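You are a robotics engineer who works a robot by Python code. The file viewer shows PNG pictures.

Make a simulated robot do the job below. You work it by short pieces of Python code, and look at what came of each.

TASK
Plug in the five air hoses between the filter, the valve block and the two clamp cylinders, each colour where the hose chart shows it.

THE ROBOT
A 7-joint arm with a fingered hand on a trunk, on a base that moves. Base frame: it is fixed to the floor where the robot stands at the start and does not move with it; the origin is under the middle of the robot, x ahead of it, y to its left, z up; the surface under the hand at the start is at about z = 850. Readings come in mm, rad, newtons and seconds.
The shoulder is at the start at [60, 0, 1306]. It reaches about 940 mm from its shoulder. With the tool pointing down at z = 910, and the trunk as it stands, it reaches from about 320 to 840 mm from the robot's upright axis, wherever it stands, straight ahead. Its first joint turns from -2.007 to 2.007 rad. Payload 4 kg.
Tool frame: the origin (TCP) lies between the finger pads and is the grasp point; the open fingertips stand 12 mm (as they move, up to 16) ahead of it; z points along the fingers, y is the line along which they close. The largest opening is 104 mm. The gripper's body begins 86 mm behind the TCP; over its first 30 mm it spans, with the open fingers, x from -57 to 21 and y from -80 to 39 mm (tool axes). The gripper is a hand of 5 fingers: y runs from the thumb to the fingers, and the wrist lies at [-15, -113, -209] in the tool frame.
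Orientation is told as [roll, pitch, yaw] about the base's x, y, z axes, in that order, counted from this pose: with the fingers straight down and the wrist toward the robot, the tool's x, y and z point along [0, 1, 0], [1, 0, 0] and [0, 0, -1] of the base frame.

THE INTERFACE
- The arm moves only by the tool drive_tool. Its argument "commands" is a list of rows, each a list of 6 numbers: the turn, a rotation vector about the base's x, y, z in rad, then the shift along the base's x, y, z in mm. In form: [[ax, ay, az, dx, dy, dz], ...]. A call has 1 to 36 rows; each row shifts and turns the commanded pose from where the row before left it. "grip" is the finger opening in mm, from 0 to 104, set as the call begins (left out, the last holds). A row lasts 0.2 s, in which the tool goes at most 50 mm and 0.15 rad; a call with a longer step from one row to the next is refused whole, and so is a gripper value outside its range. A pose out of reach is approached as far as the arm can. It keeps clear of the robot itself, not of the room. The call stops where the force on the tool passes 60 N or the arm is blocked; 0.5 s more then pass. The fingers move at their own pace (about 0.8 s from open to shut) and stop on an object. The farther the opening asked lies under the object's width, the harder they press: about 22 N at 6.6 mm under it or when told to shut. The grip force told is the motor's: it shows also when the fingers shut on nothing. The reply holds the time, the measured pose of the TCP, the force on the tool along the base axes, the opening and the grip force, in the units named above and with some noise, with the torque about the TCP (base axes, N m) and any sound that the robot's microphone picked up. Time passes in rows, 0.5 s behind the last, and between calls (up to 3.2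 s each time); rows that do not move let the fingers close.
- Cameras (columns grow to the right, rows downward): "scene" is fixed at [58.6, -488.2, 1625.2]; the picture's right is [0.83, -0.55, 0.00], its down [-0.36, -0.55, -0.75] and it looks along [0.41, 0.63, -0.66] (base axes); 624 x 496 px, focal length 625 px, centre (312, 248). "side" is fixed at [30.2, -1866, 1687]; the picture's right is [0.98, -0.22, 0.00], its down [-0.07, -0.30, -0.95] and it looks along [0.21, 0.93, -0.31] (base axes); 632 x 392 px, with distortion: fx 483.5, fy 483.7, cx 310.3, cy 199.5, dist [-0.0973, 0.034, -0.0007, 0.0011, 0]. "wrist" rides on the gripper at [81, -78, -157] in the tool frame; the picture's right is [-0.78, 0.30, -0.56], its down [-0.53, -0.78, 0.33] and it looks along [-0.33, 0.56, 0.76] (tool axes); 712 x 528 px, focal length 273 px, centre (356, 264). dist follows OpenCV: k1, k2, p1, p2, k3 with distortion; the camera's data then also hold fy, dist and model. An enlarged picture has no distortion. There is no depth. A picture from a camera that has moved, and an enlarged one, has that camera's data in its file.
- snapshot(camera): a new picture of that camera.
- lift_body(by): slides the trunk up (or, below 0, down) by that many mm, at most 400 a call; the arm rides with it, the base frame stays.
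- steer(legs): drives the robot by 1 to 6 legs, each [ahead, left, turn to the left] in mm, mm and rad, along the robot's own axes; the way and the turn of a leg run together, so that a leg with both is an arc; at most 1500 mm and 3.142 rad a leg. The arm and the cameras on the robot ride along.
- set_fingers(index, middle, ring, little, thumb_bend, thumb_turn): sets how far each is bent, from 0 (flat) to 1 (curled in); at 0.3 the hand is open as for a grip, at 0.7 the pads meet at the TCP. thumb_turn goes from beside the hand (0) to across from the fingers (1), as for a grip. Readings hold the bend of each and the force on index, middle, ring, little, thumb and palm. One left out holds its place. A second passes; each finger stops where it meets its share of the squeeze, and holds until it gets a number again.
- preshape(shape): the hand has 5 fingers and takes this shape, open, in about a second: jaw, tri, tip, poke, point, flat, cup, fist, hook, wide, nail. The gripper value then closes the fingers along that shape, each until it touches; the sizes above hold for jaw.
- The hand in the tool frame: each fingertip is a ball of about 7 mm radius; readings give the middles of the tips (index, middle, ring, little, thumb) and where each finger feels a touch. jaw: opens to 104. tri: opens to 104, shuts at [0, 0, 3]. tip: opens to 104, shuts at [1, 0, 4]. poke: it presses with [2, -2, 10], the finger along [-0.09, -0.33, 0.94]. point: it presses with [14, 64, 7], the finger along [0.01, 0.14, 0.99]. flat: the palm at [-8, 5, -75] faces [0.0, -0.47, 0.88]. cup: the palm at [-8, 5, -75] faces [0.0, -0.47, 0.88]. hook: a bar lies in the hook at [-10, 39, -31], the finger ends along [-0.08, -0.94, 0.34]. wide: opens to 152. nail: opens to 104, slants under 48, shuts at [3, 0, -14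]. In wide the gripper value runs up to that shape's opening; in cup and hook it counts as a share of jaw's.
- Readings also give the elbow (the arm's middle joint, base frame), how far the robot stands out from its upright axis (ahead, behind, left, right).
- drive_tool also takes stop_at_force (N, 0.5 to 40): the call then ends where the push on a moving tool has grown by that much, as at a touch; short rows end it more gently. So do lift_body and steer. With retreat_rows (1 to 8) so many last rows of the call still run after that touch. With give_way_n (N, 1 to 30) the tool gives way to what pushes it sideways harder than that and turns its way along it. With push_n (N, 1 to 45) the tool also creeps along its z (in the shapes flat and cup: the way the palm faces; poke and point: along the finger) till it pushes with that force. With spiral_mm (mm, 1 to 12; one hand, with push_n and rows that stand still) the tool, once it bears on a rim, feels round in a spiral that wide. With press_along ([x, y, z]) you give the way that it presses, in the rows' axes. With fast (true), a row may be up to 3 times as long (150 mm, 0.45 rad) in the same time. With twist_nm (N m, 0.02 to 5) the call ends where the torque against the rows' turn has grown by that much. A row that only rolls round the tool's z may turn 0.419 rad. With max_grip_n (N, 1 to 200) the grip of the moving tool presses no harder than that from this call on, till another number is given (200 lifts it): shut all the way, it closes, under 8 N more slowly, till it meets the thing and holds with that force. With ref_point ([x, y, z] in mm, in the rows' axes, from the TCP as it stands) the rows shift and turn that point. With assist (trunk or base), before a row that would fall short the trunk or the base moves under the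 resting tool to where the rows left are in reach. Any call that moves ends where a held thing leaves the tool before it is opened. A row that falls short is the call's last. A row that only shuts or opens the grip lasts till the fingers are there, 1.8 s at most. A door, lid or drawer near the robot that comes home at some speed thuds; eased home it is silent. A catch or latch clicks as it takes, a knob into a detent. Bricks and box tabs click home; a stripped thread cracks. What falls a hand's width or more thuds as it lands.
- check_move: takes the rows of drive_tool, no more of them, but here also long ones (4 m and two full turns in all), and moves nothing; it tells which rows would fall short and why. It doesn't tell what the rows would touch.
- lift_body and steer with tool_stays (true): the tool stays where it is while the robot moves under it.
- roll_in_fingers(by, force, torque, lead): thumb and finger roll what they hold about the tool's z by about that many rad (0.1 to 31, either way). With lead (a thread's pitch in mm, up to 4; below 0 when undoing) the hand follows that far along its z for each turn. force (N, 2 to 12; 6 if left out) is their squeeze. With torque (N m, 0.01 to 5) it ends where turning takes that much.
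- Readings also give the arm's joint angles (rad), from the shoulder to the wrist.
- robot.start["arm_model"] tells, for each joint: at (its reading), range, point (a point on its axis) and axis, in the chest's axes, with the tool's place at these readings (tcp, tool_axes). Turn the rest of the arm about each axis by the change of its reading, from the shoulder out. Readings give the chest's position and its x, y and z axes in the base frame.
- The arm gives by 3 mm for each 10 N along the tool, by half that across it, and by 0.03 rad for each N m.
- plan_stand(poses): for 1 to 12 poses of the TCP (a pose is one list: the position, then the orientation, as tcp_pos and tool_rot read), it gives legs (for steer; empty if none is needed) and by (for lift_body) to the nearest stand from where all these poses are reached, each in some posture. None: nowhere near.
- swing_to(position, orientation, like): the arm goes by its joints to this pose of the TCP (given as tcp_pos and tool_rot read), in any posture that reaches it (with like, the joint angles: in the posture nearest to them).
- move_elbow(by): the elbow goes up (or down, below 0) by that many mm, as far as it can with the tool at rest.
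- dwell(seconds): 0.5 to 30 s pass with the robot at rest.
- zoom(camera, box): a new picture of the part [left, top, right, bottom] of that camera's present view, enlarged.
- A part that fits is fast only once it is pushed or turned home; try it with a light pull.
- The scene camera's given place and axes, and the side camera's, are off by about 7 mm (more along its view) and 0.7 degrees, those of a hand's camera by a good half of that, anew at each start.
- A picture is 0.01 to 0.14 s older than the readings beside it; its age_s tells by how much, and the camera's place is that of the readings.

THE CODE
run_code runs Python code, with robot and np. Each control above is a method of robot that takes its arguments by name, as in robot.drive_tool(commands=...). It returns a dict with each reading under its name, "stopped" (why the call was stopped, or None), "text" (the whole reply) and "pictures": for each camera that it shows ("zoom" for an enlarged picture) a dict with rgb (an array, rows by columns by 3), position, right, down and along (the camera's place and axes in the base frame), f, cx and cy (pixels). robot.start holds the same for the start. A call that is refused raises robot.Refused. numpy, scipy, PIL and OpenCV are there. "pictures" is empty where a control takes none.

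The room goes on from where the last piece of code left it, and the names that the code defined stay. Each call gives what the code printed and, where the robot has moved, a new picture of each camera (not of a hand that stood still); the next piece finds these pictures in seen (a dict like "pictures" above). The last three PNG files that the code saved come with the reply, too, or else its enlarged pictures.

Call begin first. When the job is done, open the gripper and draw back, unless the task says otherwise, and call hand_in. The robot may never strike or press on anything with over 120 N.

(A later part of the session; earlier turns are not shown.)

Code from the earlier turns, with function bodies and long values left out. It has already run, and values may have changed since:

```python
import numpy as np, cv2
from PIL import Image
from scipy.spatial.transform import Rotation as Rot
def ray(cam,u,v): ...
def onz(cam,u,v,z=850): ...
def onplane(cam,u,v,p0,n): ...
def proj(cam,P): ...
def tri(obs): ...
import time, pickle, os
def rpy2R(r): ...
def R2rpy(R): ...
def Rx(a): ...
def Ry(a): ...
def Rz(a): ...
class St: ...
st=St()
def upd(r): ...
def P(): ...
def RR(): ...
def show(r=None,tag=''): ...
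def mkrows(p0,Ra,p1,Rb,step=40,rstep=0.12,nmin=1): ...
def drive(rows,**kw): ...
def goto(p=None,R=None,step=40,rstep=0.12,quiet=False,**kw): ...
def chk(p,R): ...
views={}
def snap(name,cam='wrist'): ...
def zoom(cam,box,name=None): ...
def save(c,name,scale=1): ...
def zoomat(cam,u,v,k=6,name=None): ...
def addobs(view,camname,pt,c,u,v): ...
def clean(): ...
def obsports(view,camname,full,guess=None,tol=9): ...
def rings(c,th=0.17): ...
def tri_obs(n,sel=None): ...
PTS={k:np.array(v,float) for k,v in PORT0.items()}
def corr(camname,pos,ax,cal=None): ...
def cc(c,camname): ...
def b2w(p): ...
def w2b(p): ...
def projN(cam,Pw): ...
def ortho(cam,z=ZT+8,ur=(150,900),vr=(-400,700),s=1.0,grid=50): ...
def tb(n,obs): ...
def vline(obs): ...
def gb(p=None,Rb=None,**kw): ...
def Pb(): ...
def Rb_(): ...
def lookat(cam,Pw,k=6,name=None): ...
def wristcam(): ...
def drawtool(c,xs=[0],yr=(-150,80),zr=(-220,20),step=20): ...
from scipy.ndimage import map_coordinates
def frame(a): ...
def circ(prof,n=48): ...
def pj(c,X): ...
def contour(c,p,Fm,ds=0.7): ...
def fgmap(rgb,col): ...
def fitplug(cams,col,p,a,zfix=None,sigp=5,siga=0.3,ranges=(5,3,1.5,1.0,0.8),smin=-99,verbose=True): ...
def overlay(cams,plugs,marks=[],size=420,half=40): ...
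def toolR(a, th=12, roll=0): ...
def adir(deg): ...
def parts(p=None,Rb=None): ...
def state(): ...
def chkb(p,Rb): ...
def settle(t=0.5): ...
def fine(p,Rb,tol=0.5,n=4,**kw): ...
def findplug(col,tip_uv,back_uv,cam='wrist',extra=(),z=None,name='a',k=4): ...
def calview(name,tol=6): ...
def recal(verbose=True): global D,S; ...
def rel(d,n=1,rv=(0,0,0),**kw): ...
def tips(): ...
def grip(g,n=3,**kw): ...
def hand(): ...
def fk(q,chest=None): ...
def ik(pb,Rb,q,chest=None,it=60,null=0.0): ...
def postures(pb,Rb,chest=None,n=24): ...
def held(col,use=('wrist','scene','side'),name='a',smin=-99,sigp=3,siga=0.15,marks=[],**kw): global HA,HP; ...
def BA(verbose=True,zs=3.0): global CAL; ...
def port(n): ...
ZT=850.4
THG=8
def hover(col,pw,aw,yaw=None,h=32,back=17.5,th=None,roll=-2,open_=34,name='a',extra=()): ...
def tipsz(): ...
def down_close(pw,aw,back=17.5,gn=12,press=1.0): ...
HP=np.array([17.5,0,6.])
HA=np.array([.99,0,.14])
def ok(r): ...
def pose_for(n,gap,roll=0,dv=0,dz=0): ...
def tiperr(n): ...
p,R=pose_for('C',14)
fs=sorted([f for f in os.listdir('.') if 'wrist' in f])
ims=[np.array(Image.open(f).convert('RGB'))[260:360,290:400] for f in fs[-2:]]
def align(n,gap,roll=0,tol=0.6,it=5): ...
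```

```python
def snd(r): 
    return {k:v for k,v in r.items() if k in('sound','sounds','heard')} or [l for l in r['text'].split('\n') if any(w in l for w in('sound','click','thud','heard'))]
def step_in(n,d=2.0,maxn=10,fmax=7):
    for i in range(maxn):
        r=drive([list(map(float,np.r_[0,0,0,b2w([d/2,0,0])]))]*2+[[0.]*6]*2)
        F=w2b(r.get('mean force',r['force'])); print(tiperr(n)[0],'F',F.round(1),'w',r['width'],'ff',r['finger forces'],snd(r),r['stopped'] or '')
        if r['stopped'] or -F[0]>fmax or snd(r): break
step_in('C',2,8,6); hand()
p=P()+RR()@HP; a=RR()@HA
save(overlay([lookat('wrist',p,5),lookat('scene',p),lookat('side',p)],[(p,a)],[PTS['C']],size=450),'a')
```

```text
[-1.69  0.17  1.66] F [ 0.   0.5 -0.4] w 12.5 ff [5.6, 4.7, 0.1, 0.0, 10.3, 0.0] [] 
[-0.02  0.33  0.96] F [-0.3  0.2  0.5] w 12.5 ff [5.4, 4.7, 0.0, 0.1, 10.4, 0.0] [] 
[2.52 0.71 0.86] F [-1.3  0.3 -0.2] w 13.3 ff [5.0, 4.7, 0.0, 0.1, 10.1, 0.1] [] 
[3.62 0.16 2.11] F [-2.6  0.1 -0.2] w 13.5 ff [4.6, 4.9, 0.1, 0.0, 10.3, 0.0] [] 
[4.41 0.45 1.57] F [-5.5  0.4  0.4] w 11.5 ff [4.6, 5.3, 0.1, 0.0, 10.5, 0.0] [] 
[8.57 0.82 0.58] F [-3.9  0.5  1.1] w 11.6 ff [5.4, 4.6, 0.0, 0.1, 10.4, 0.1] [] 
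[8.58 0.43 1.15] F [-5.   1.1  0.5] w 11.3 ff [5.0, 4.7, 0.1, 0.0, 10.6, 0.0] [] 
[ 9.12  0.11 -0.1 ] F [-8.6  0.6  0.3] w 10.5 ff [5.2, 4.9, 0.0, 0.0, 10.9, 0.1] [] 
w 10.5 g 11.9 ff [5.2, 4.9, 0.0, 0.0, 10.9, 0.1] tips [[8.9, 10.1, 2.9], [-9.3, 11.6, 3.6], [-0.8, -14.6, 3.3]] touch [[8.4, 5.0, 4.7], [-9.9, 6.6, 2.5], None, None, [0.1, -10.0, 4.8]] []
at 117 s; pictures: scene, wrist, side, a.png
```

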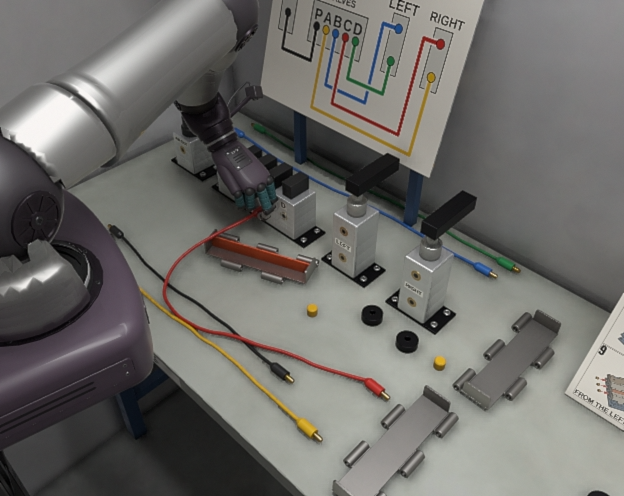

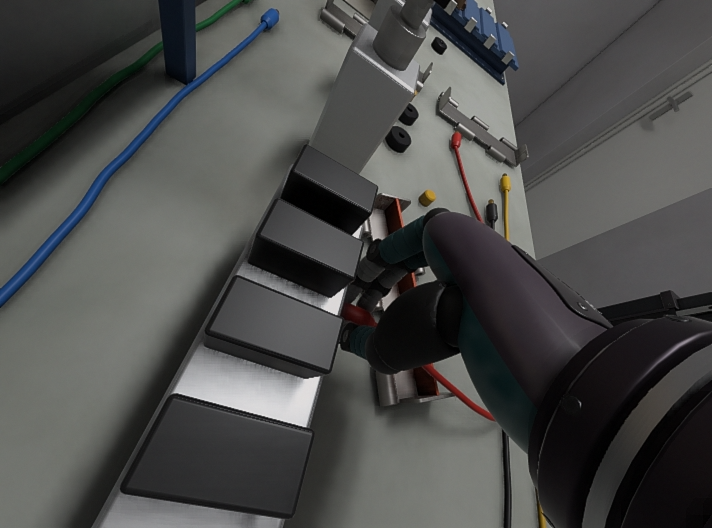

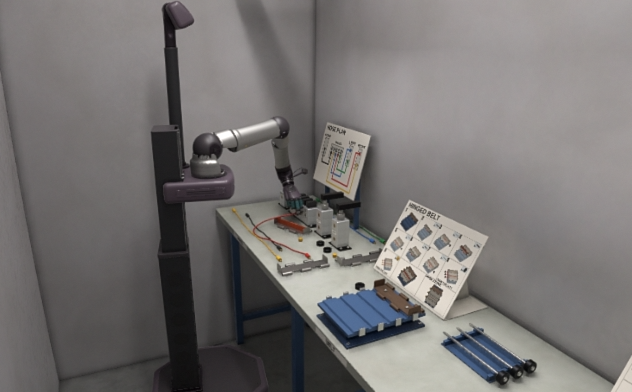

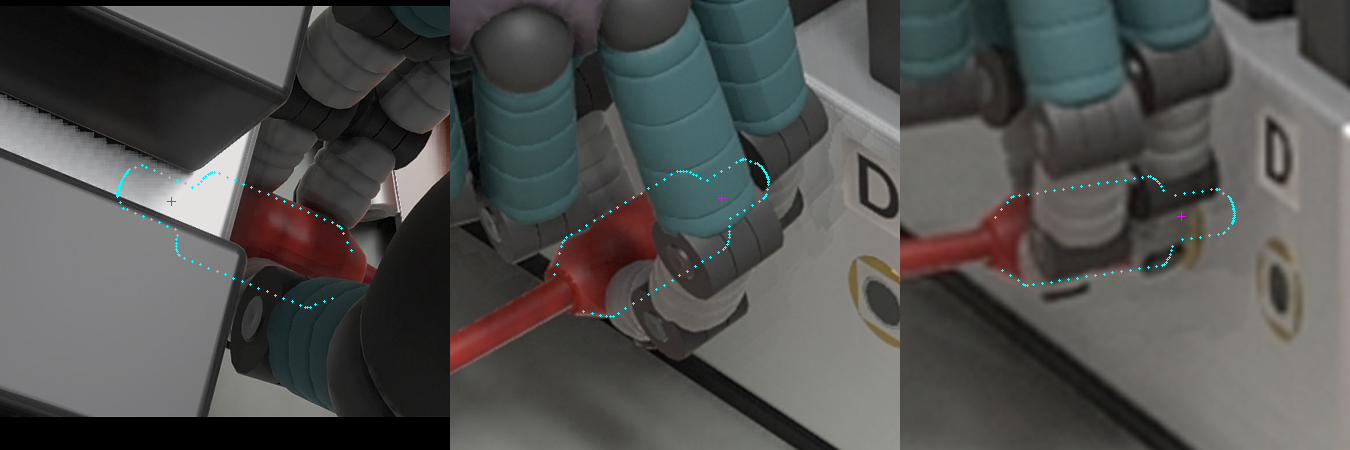

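```python
def meanF(t=0.5):
    r=settle(t); return w2b(r['mean force'])
for i in range(4):
    F=meanF(); print(F,Pb())
    if -F[0]<2.5: break
    rel([-1.5,0,0])
grip(24,3); hand()
rel([-7,0,0],3); settle(); state()
def inport(col,n,depth=8,use=('wrist','scene','side'),name='a'):
    a=b2w([1,0,0]); p=PTS[n]-(14-depth)*a
    allc={'wrist':lookat('wrist',p-3*a,5),'scene':lookat('scene',p),'side':lookat('side',p)}
    p,a=fitplug([allc[k] for k in use],col,p,a,sigp=2,siga=0.08,ranges=(3,2,1.2,0.8))
    print('depth',(w2b(p)+14*w2b(a)-port(n)).round(2))
    if name: save(overlay(list(allc.values()),[(p,a)],[PTS[n]]+tips(),size=450,half=40),name)
    return p,a
pp,aa=inport('red','C')
```

```text
[-8.75  0.68  0.41] [536.4  206.08 904.8 ]
[-7.41  0.46  0.99] [536.3 206.1 904.8]
[-4.41  1.51  0.71] [535.02 207.29 906.2 ]
[-2.4   1.12 -0.17] [535.85 206.4  904.6 ]
w 22.7 g 0.0 ff [0.0, 0.0, 0.0, 0.0, 0.1, 0.1] tips [[9.0, 19.4, 4.2], [-8.9, 19.2, 3.8], [0.6, -19.5, 2.5]] touch None []
tcp b [528.5 206.9 906.6] q [-0.506, 1.443, 0.646, 1.175, 1.888, -1.426, -0.134] elbow [ 391.   89. 1351.] {'wrist': array([ 497.,  325., 1111.]), 'cam': array([ 595.,  280., 1073.])} F [-0.3  0.5  0.6] w 22.7 0.2
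red bench p [546.47 207.77 898.47] axis [ 0.99 -0.06 -0.15] n [69, 40, 58] med 0.08
depth [ 4.52 -1.17 -4.32]
at 123 s; pictures: scene, wrist, side, a.png
```

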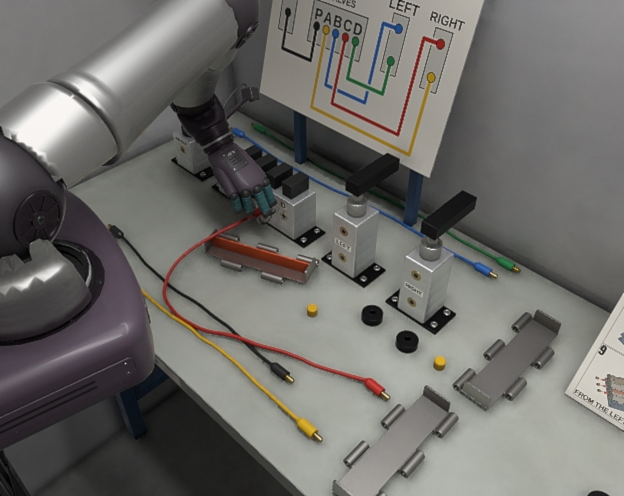

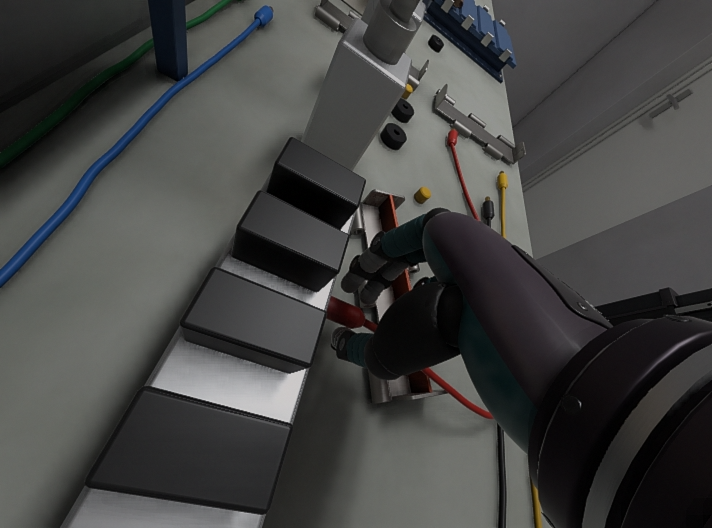

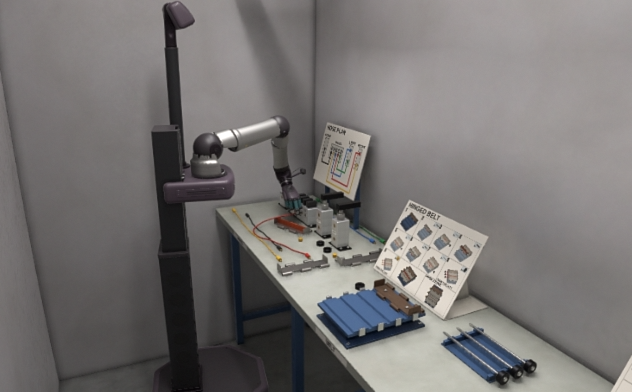

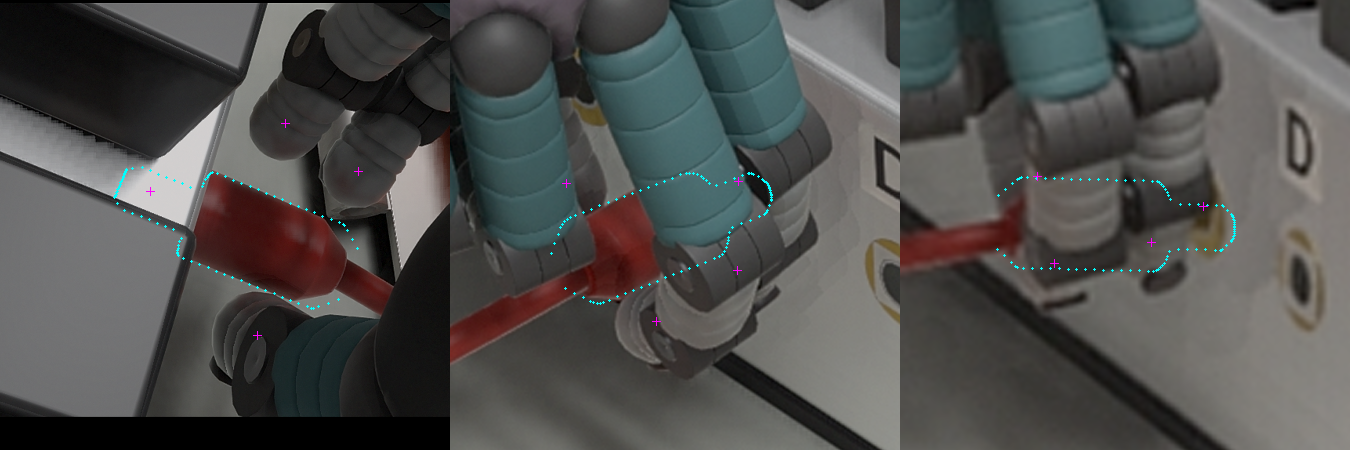

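```python
def depthfit(col,n,use=('wrist','scene'),name='a',lo=0,hi=16):
    a=b2w([1,0,0]); p0=PTS[n]-6*a; Fm=frame(a)
    allc={'wrist':lookat('wrist',p0-3*a,5),'scene':lookat('scene',p0),'side':lookat('side',p0)}
    ds=np.arange(lo,hi,0.25); out={}
    for k in use:
        c=allc[k]; mp=fgmap(c['rgb'],col)[1]; sc=[]
        for d in ds:
            pts,mm=contour(c,PTS[n]-(14-d)*a,Fm,0.4); pts=[q for q in pts if q[3]==1 and q[0][0]<-26.2]
            if not pts: sc.append(0); continue
            Q=np.array([q[1] for q in pts]);N=np.array([q[2] for q in pts]);w=np.array([q[4] for q in pts])
            f=lambda X: map_coordinates(mp,[X[:,1],X[:,0]],order=1)
            sc.append((w*(f(Q-N*0.6/mm)-f(Q+N*0.6/mm))).sum())
        out[k]=(float(ds[np.argmax(sc)]),round(float(np.max(sc)),1))
    print('depth',out); d=max(out.values(),key=lambda t:t[1])[0]
    if name: save(overlay(list(allc.values()),[(PTS[n]-(14-d)*a,a)],[PTS[n]]+tips(),size=450,half=40),name)
    return d
d=depthfit('red','C'); print(tipsz(),[w2b(t) for t in tips()])
```

```text
depth {'wrist': (8.75, 14.6), 'scene': (8.25, 7.3)}
[903.8 901.7 904.1] [array([536.01, 186.68, 903.77]), array([518.33, 188.64, 901.72]), array([531.37, 226.24, 904.11])]
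at 123 s; pictures: a.png
```

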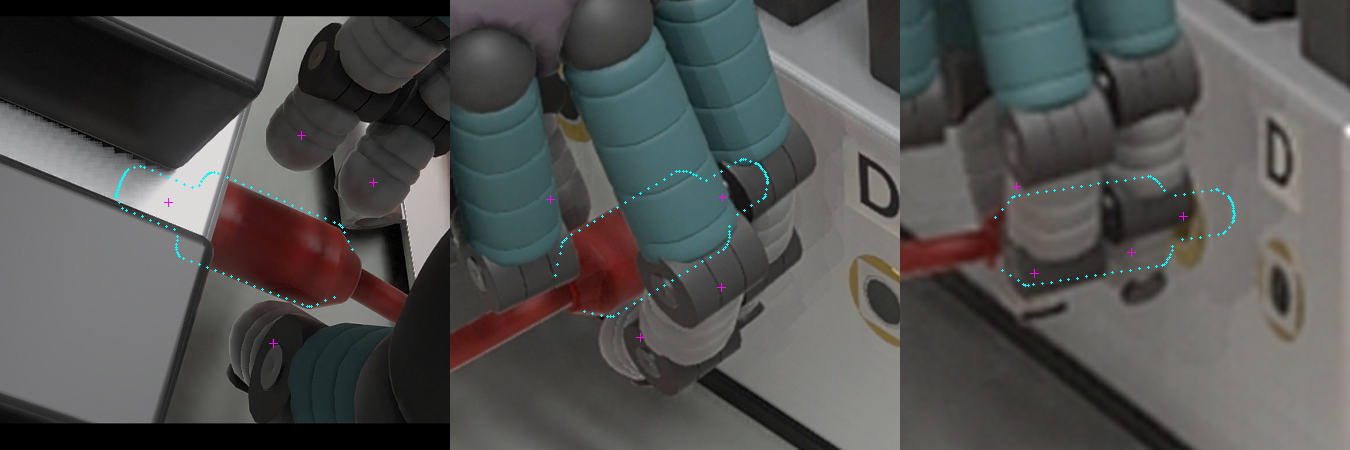

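```python
R=toolR([1,0,0],10,-2); p=np.array([531.5,208.2,903.6])
gb(p,R,step=3,quiet=True); print(fine(p,R,tol=0.9,n=3)); print([w2b(t) for t in tips()])
grip(0,5,max_grip_n=22); hand(); print(meanF(),Pb())
HP=Rb_().T@(port('C')-[14-8.5,0,0]-Pb()); HA=Rb_().T@np.array([1.,0,0])
step_in('C',2,7,16); hand(); depthfit('red','C')
```

```text
[0.3 0.6 0.1]
[array([540.76, 188.1 , 901.6 ]), array([523.07, 188.24, 898.86]), array([532.26, 227.  , 900.48])]
w 7.0 g 22.1 ff [12.2, 9.3, 0.0, 0.0, 20.5, 0.1] tips [[9.7, 11.6, 5.5], [-8.8, 11.7, 3.0], [-0.1, -14.1, 3.3]] touch [[9.0, 6.8, 5.8], [-8.5, 5.6, 2.9], None, None, [0.4, -9.1, 3.4]] []
[ 0.12 -1.22  0.3 ] [531.72 206.67 903.  ]
[ 8.91 -0.05 -0.07] F [-3.4 -1.4  0.2] w 7.0 ff [12.5, 9.5, 0.0, 0.1, 20.8, 0.0] [] 
[10.92 -0.65  0.03] F [-6.7 -1.7  1.2] w 7.0 ff [12.4, 10.2, 0.0, 0.0, 20.8, 0.1] [] 
[10.9   1.19  0.07] F [-9.8 -1.9  1.2] w 7.0 ff [12.5, 10.8, 0.0, 0.1, 21.2, 0.0] [] 
[10.06  0.06 -0.66] F [-12.1  -3.7   1.3] w 7.0 ff [13.5, 10.8, 0.0, 0.0, 20.9, 0.0] [] 
[10.39 -1.81 -0.6 ] F [-14.5  -5.    1.5] w 6.8 ff [16.0, 10.4, 0.1, 0.0, 21.4, 0.1] [] 
[14.81  0.72  0.  ] F [-13.6  -5.2   1. ] w 6.8 ff [17.5, 10.3, 0.0, 0.0, 21.3, 0.0] {'heard': 'snap'} 
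w 6.8 g 22.0 ff [17.5, 10.3, 0.0, 0.0, 21.3, 0.0] tips [[10.8, 10.2, 4.9], [-8.8, 11.7, 3.0], [-0.6, -14.0, 3.3]] touch [[11.4, 6.4, 4.8], [-8.6, 5.8, 2.9], None, None, [-1.1, -10.3, 3.1]] ['heard: snap']
depth {'wrist': (13.0, 8.5), 'scene': (11.5, 6.0)}
at 132 s; pictures: scene, wrist, side, a.png
```

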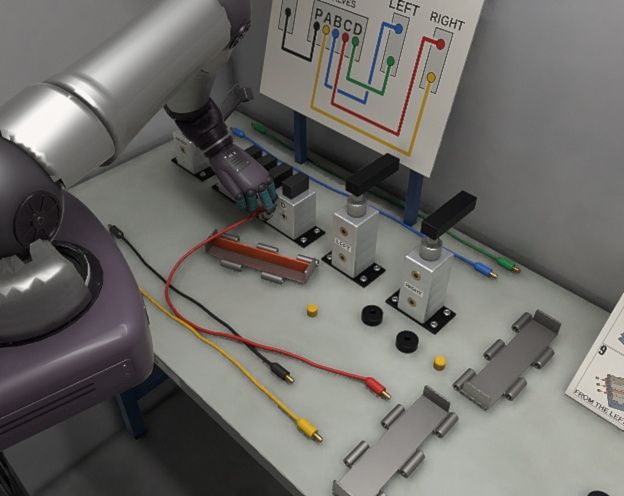

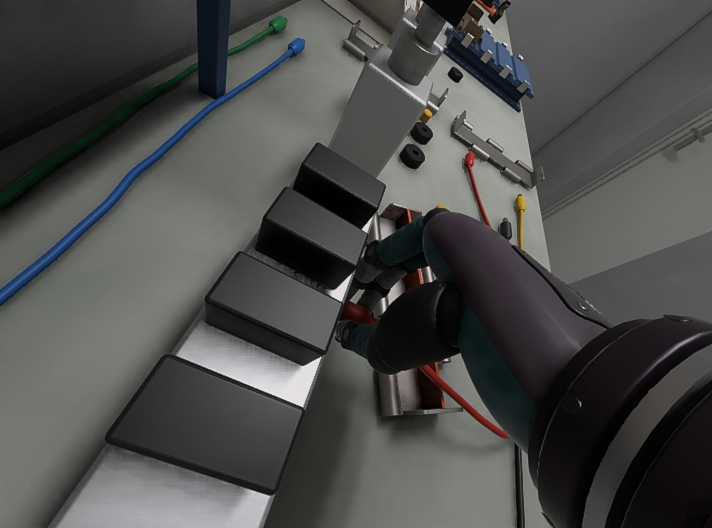

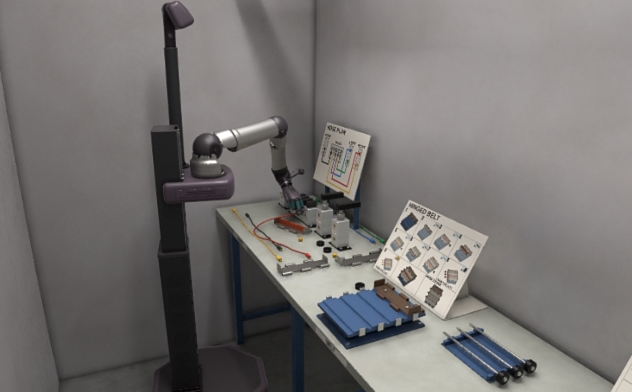

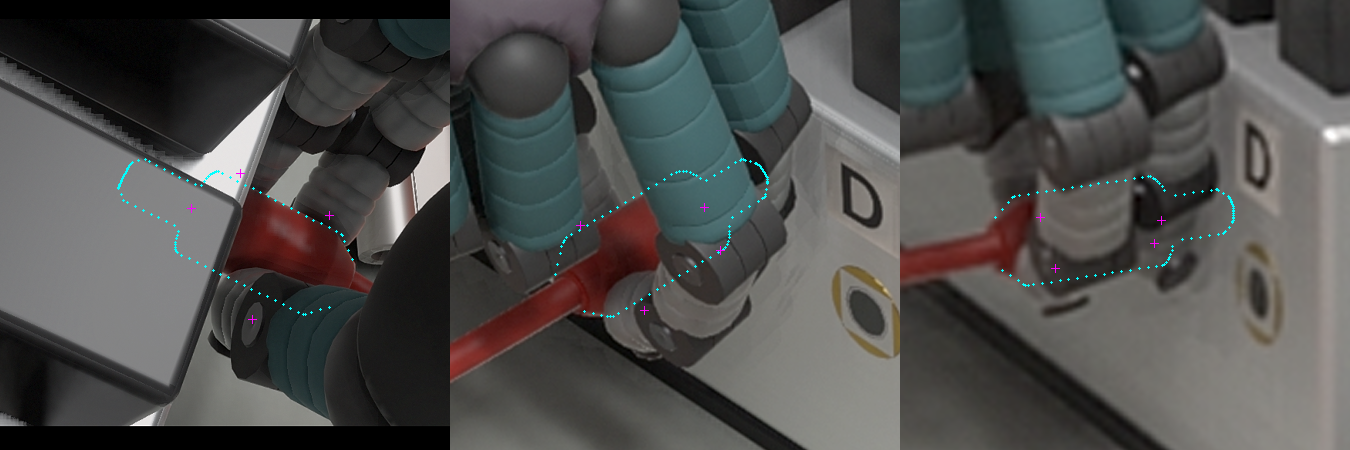

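```python
def pulltest(f=5,maxn=12):
    for i in range(maxn):
        F=meanF() if i==0 else F
        d=2.0 if F[0]<-3 else 1.0
        r=drive([list(map(float,np.r_[0,0,0,b2w([-d,F[1]*0.15,F[2]*0.15])]))]+[[0.]*6]*2); F=w2b(r.get('mean force',r['force'])); print(' pull',Pb(),F.round(1),snd(r),r['stopped'] or '')
        if F[0]>f or r['stopped']: break
    return F
F=pulltest(5)
rel([2,0,0]); print(meanF())
grip(24,3); ok(rel([-12,0,45],6,stop_at_force=5)); ok(gb([490,260,1020],None,step=20,quiet=True)); settle()
depthfit('red','C',use=('scene','side'))
```

```text
pull [539.06 207.55 903.1 ] [-6.7 -2.1 -0.1] [] 
 pull [538.77 207.61 903.4 ] [-2.1 -0.7 -0.5] [] 
 pull [538.3  207.82 903.9 ] [-2.   1.4 -0.2] [] 
 pull [538.06 207.66 903.9 ] [-0.9  1.4 -0.5] [] 
 pull [538.04 207.56 903.8 ] [ 2.4  3.  -0.2] [] 
 pull [537.85 207.61 903.8 ] [4.  1.8 0.3] [] 
 pull [538.57 206.22 903.6 ] [ 6.   3.2 -0. ] [] 
[2.98 1.6  0.07]
depth {'scene': (13.0, 16.6), 'side': (13.25, 10.3)}
at 145 s; pictures: scene, wrist, side, a.png
```

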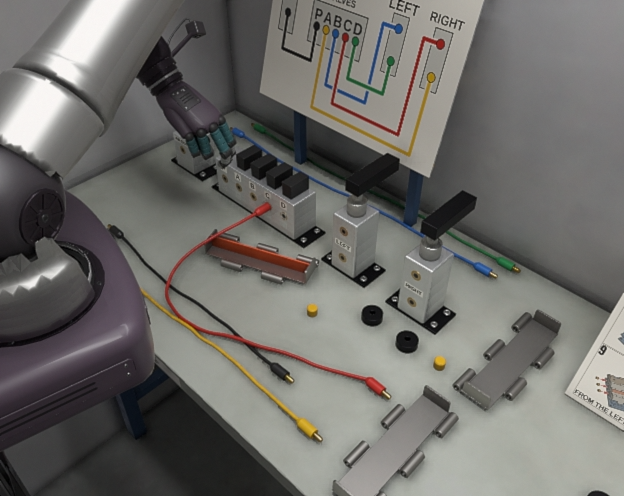

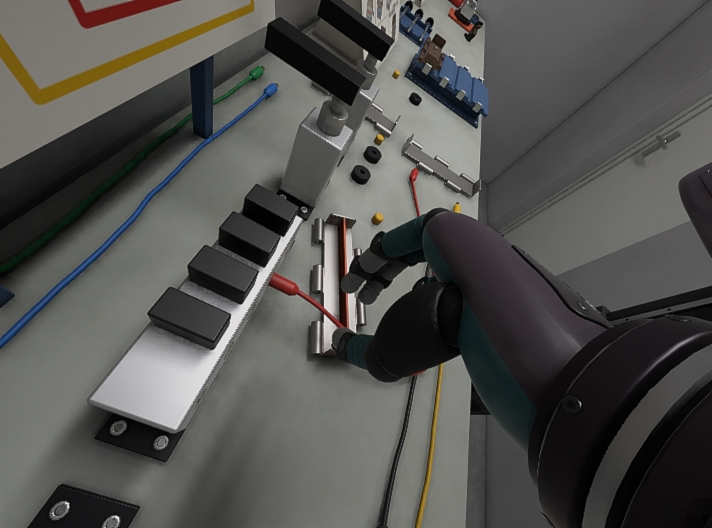

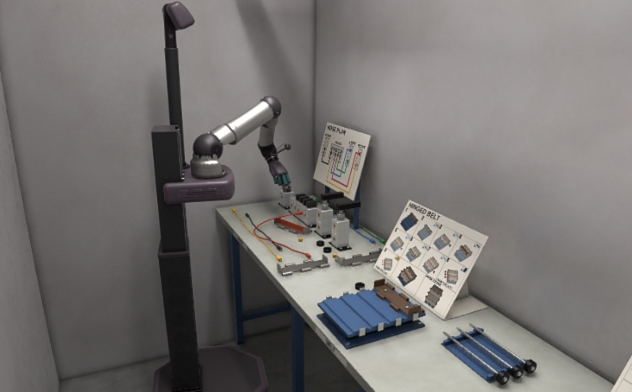

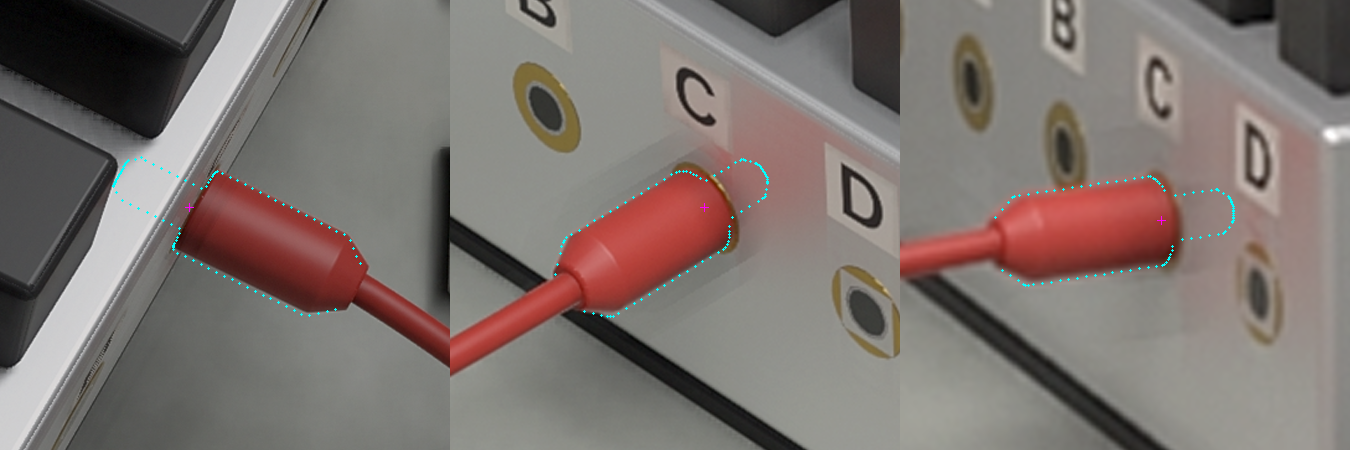

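```python
def down_close(pw,aw,back=18.5,gn=12,press=1.0,open_=28):
    pb=w2b(pw); ab=w2b(aw); g=pb-back*ab
    if abs(st.r['width']-open_)>3: grip(open_,2)
    r=rel([g[0]-Pb()[0],g[1]-Pb()[1],pb[2]+8.5-Pb()[2]],5,stop_at_force=4)
    if r['stopped']: print('early',r['stopped']); state(); print(st.r['finger forces'],st.r.get('touch')); return False
    for i in range(5):
        e=g-Pb(); e[2]=0
        if abs(e@ab)<0.7 and np.linalg.norm(e)<1.6: break
        rel(e*0.8)
    r=rel([0,0,-9],9,stop_at_force=3.5); print('touch',bool(r['stopped']),Pb(),'want',g,'tips z',tipsz(),r['finger forces'],r['force'])
    for i in range(3):
        if tipsz().mean()<pb[2]+0.6 or st.r['force'][2]>5: break
        rel([0,0,-press]); print('press',Pb(),tipsz(),st.r['finger forces'],st.r['force'])
    print('along err',(Pb()-g)@ab)
    grip(0,5,max_grip_n=gn); hand(); print(Pb(),tipsz(),st.r['force'])
    return True
def smap(name='map'):
    c=cc(snap('tmp','scene'),'scene'); save(ortho(c,ZT+4,(150,850),(-350,650)),name)
gb([420,330,1080],toolR(adir(45),8),quiet=True)
Rg=toolR(adir(90),8,-2)
ok(gb([300,480,1000],Rg,quiet=True)); state()
py=b2w([296.6,512.5,858.4]); ay=b2w([0,1,0])
ok(gb([297,492,930],Rg,step=20,quiet=True,stop_at_force=8)); state()
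py,ay=hover('yellow',py,ay)
smap()
```

```text
tcp b [ 298.   481.  1001.7] q [-0.958, 1.171, 0.791, 1.656, 1.323, -1.182, -0.639] elbow [ 296.  210. 1440.] {'wrist': array([ 178.,  438., 1203.]), 'cam': array([ 215.,  540., 1166.])} F [-0.4  0.4  0.1] w 24.4 0.1
tcp b [296.9 492.3 930.8] q [-1.025, 1.333, 0.716, 1.538, 1.234, -1.143, -0.572] elbow [ 291.  237. 1386.] {'wrist': array([ 177.,  449., 1132.]), 'cam': array([ 214.,  551., 1095.])} F [-0.5  0.4  0.4] w 24.4 0.1
yellow bench p [298.07 511.78 858.39] axis [0.01 1.   0.  ] n [155] med 0.12
tcp b [296.3 495.1 890.4] q [-1.059, 1.424, 0.677, 1.468, 1.178, -1.115, -0.539] elbow [ 287.  246. 1354.] {'wrist': array([ 176.,  450., 1091.]), 'cam': array([ 212.,  553., 1054.])} F [ 0.5 -0.3 -0.2] w 33.5 0.0
at 155 s; pictures: scene, wrist, side, a.png, map.png
```

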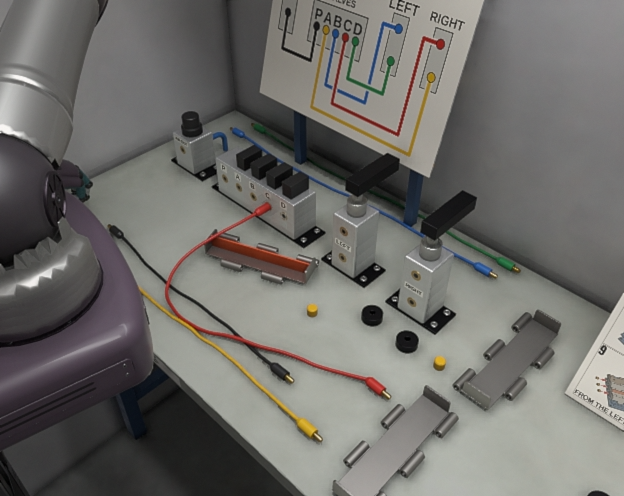

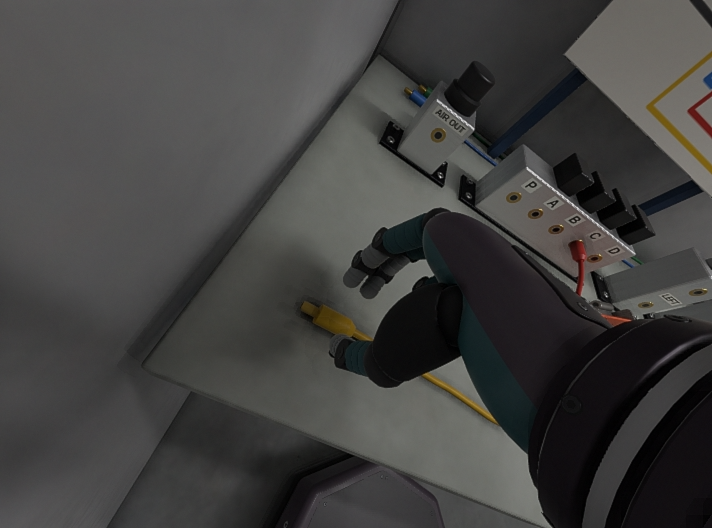

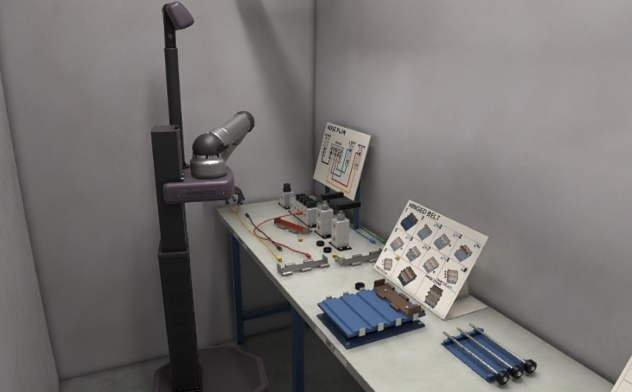

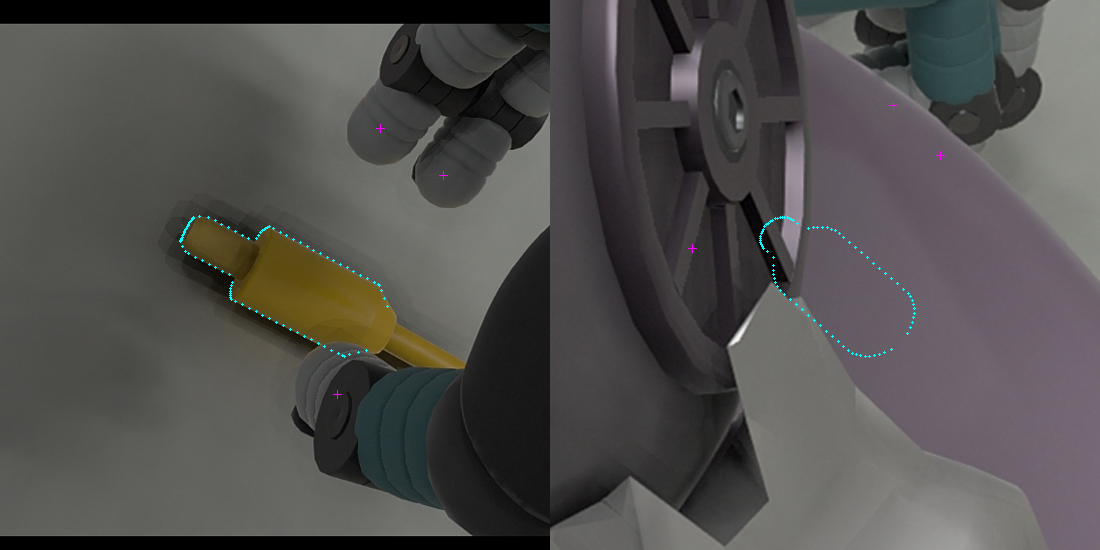

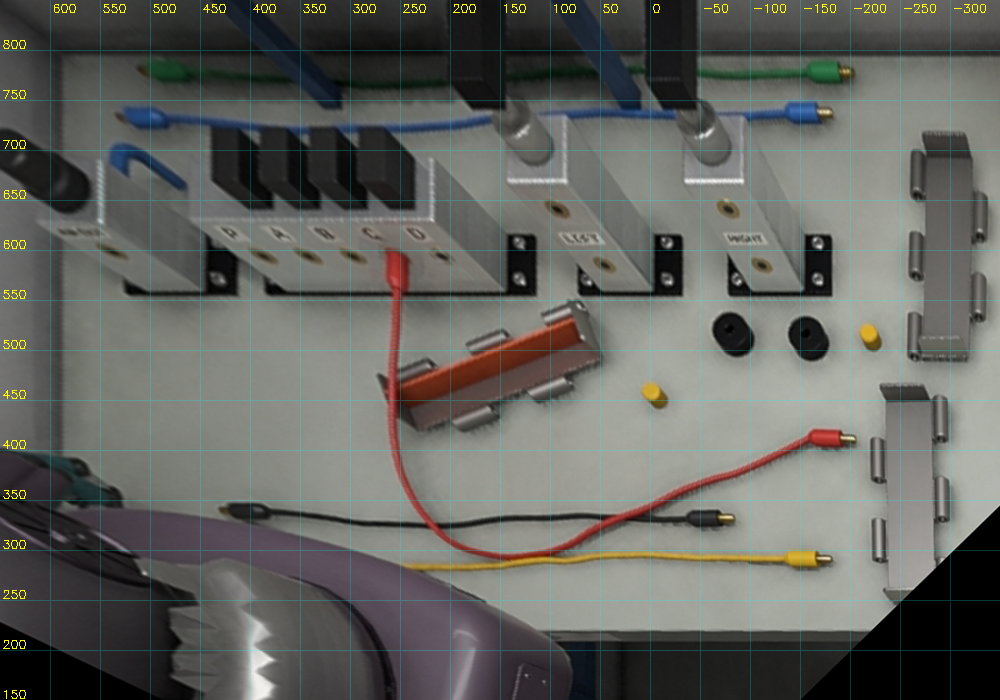

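```python
def lifted(col,pw,aw,d=(0,0,25),use=('wrist',)):
    global HP,HA
    HP=RR().T@(pw-P()); HA=RR().T@aw
    ok(rel(d,5)); settle(); held(col,use=use,marks=tips(),sigp=1.5); hand()
if down_close(py,ay):
    lifted('yellow',py,ay)
    ok(gb([330,470,960],None,step=20,quiet=True))
    ok(gb([410,410,980],toolR(adir(45),8),step=20,rstep=0.1,quiet=True)); hand()
    p,R=pose_for('A',25)
    ok(gb(p+[-10,10,50],R,step=20,rstep=0.1,quiet=True)); hand()
    p,R=pose_for('A',14)
    ok(gb(p,R,step=8,quiet=True,stop_at_force=5)); settle(); state()
    held('yellow',use=('wrist','side'),marks=[PTS['A']]); hand(); print(tiperr('A'))
```

```text
touch True [297.02 493.74 862.9 ] want [297.9  493.28 858.39] tips z [861.1 858.4 859. ] [0.1, 0.0, 0.0, 0.0, 0.2, 0.0] [-0.1, 0.0, -0.3]
press [296.42 492.85 863.1 ] [861.3 858.8 859.2] [0.0, 0.8, 0.0, 0.0, 2.9, 0.0] [0.4, 0.8, 3.2]
press [296.2  492.79 863.  ] [861.2 858.7 859. ] [0.0, 1.4, 0.0, 0.1, 4.9, 0.0] [0.1, -0.4, 5.7]
along err -0.5076376965318872
w 10.4 g 11.5 ff [5.6, 7.7, 0.0, 0.0, 14.1, 0.0] tips [[8.5, 10.4, 3.9], [-8.7, 10.2, 3.2], [1.4, -14.4, 3.2]] touch [[7.6, 6.4, 5.2], [-7.4, 7.6, 5.2], None, None, [-1.1, -11.5, 5.1]] []
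[295.77 491.25 861.8 ] [859.5 857.7 858.4] [-2.2, -1.3, 5.9]
yellow bench p [296.2  510.17 874.  ] axis [-0.03  1.   -0.03] n [137] med 0.03
in tool [15.87  0.   14.64] [ 0.98 -0.03  0.17]
w 9.5 g 8.8 ff [4.2, 3.1, 0.0, 0.0, 7.7, 0.1] tips [[8.1, 9.6, 4.2], [-9.1, 11.4, 4.6], [-0.2, -14.7, 3.2]] touch [[7.5, 6.2, 4.2], [-7.6, 6.0, 4.3], None, None, [-0.2, -10.2, 4.3]] []
w 9.9 g 9.0 ff [4.3, 3.3, 0.2, 0.0, 8.1, 0.0] tips [[9.3, 9.5, 3.6], [-8.8, 10.0, 3.7], [-0.2, -15.5, 3.1]] touch [[7.5, 4.4, 5.1], [-6.5, 6.2, 3.6], None, None, [-0.6, -10.2, 4.1]] []
w 10.6 g 8.1 ff [4.1, 3.4, 0.0, 0.1, 8.1, 0.0] tips [[9.3, 9.5, 3.6], [-8.8, 10.0, 3.7], [-0.2, -15.5, 3.1]] touch [[8.3, 4.9, 4.9], [-7.8, 5.7, 2.9], None, None, [0.3, -10.0, 2.7]] []
tcp b [511.1 293.1 910.8] q [-0.681, 1.489, 0.684, 1.035, 1.885, -1.494, -0.12] elbow [ 369.  145. 1331.] {'wrist': array([ 463.,  407., 1114.]), 'cam': array([ 565.,  369., 1080.])} F [ 0.5 -0.3 -1.1] w 10.3 8.2
yellow bench p [529.28 295.71 907.02] axis [1.   0.01 0.01] n [131, 54] med 0.08
in tool [17.14 -3.12  6.91] [ 0.99 -0.04  0.16]
w 10.3 g 8.2 ff [4.1, 3.6, 0.0, 0.0, 8.0, 0.0] tips [[9.3, 9.5, 3.6], [-8.8, 10.0, 3.7], [-0.2, -15.5, 3.1]] touch [[8.0, 5.4, 4.8], [-6.8, 6.2, 3.5], None, None, [0.0, -10.3, 3.2]] []
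(array([-12.58,   3.71,   6.55]), array([0.6, 0.8]))
at 174 s; pictures: scene, wrist, side, a.png
```

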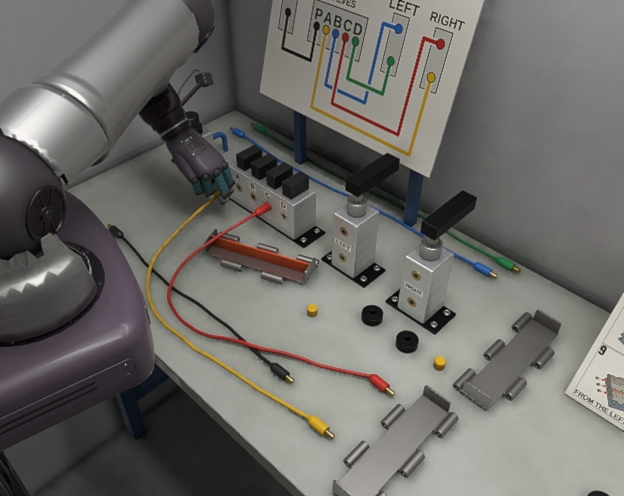

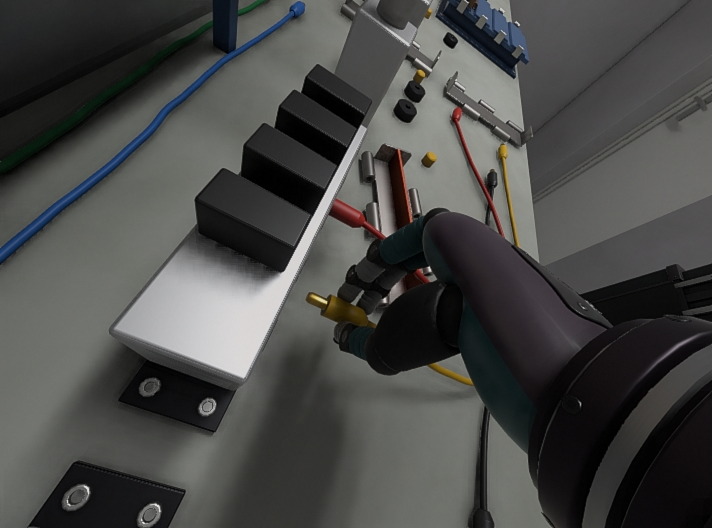

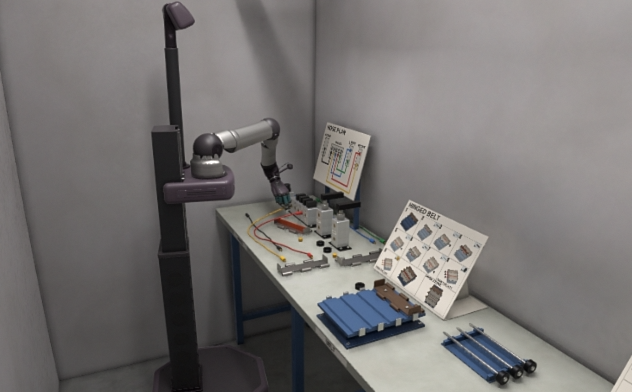

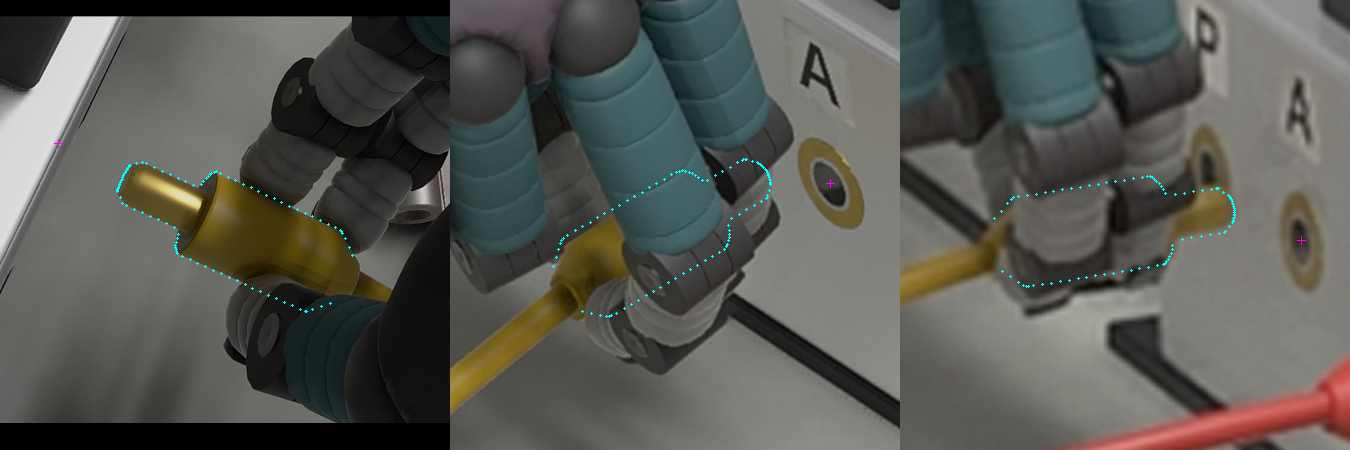

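```python
align('A',7); settle(); held('yellow',use=('wrist','side'),marks=[PTS['A']],name='b'); print(tiperr('A'))
def start_in(n,depth=6,fmax=6.5):
    for i in range(14):
        e,_=tiperr(n)
        if e[0]>=depth: return True
        d=[2.0,0,0]
        if e[0]<0.5: d[1]=-0.6*e[1]; d[2]=-0.6*e[2]
        if e[0]>-3 and e[0]<0 and np.hypot(e[1],e[2])>1.2: d[0]=0
        r=drive([list(map(float,np.r_[0,0,0,b2w(d)/2]))]*2+[[0.]*6]*2); F=w2b(r.get('mean force',r['force']))
        print(' in',tiperr(n)[0],'F',F.round(1),snd(r) or '',r['stopped'] or '')
        if r['stopped'] or -F[0]>fmax: return tiperr(n)[0][0]>4
    return False
def push_home(n,fmax=21):
    grip(0,3,max_grip_n=22); hand(); F=w2b(st.r['force'])
    for i in range(12):
        d=[2.0,np.clip(F[1]*0.12,-.6,.6),np.clip(F[2]*0.12,-.6,.6)]
        r=drive([list(map(float,np.r_[0,0,0,b2w(d)/2]))]*2+[[0.]*6]*2); F=w2b(r.get('mean force',r['force']))
        print(' push',tiperr(n)[0],'F',F.round(1),'w',r['width'],r['finger forces'],snd(r) or '',r['stopped'] or '')
        if snd(r): return True
        if r['stopped'] or -F[0]>fmax: return False
    return False
if start_in('A'):
    print(push_home('A'))
hand(); depthfit('yellow','A')
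```

```text
aligned (array([-7.13,  0.37,  0.33]), array([ 0. , -0.1])) 4
yellow bench p [536.34 293.14 902.14] axis [ 1.   -0.01 -0.01] n [130, 66] med 0.12
in tool [18.75 -3.89  6.15] [ 0.99 -0.03  0.17]
(array([-5.53,  0.89,  1.4 ]), array([-0.5, -0.3]))
 in [-5.31  2.38  0.9 ] F [0.1 0.3 0.2]  
 in [-0.17  0.26  0.73] F [ 0.1  0.3 -0.3]  
 in [-0.37 -1.13  0.33] F [ 0.1  0.1 -0.5]  
 in [ 0.92 -0.05 -0.2 ] F [ 0.1 -0.3 -0.1]  
 in [ 3.5  -1.28  0.5 ] F [-2.2  0.1 -0.5]  
 in [ 2.53  0.33 -0.3 ] F [-3.6 -0.4  0.2]  
 in [5.51 0.09 0.3 ] F [-5.4 -0.5  0.1]  
 in [6.76 0.23 0.4 ] F [-4.2 -0.   0.4]  
w 8.4 g 22.1 ff [10.3, 11.6, 0.0, 0.0, 20.9, 0.1] tips [[9.8, 10.3, 4.6], [-8.8, 9.6, 2.9], [-0.1, -14.7, 3.2]] touch [[7.8, 4.5, 4.0], [-6.6, 6.4, 2.9], None, None, [0.1, -9.3, 2.7]] []
 push [ 9.25 -0.13  0.53] F [-7.8 -0.9  0.5] w 7.7 [10.6, 14.4, 0.0, 0.0, 21.4, 0.1]  
 push [ 8.54  0.43 -1.24] F [-10.1  -0.8   1.2] w 7.7 [10.7, 15.0, 0.0, 0.0, 22.1, 0.1]  
 push [8.67 0.91 0.12] F [-13.1  -0.5   0.9] w 7.6 [10.6, 14.9, 0.0, 0.0, 22.3, 0.0]  
 push [ 9.21  1.24 -0.25] F [-15.3  -1.3   2.2] w 7.6 [11.1, 14.8, 0.1, 0.0, 22.6, 0.0]  
 push [16.16  0.61  0.02] F [-12.3  -1.1   1.2] w 8.8 [11.8, 8.3, 0.0, 0.0, 22.1, 0.1] {'heard': 'snap'} 
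True
w 8.8 g 21.8 ff [11.8, 8.3, 0.0, 0.0, 22.1, 0.1] tips [[7.7, 9.5, 3.5], [-12.3, 8.0, 2.9], [-0.1, -14.7, 3.2]] touch [[8.2, 7.1, 5.8], [-9.4, 5.7, 2.7], None, None, [-0.1, -9.5, 3.3]] ['heard: snap']
depth {'wrist': (12.75, 7.7), 'scene': (14.75, 5.6)}
at 192 s; pictures: scene, wrist, side, b.png, a.png
```

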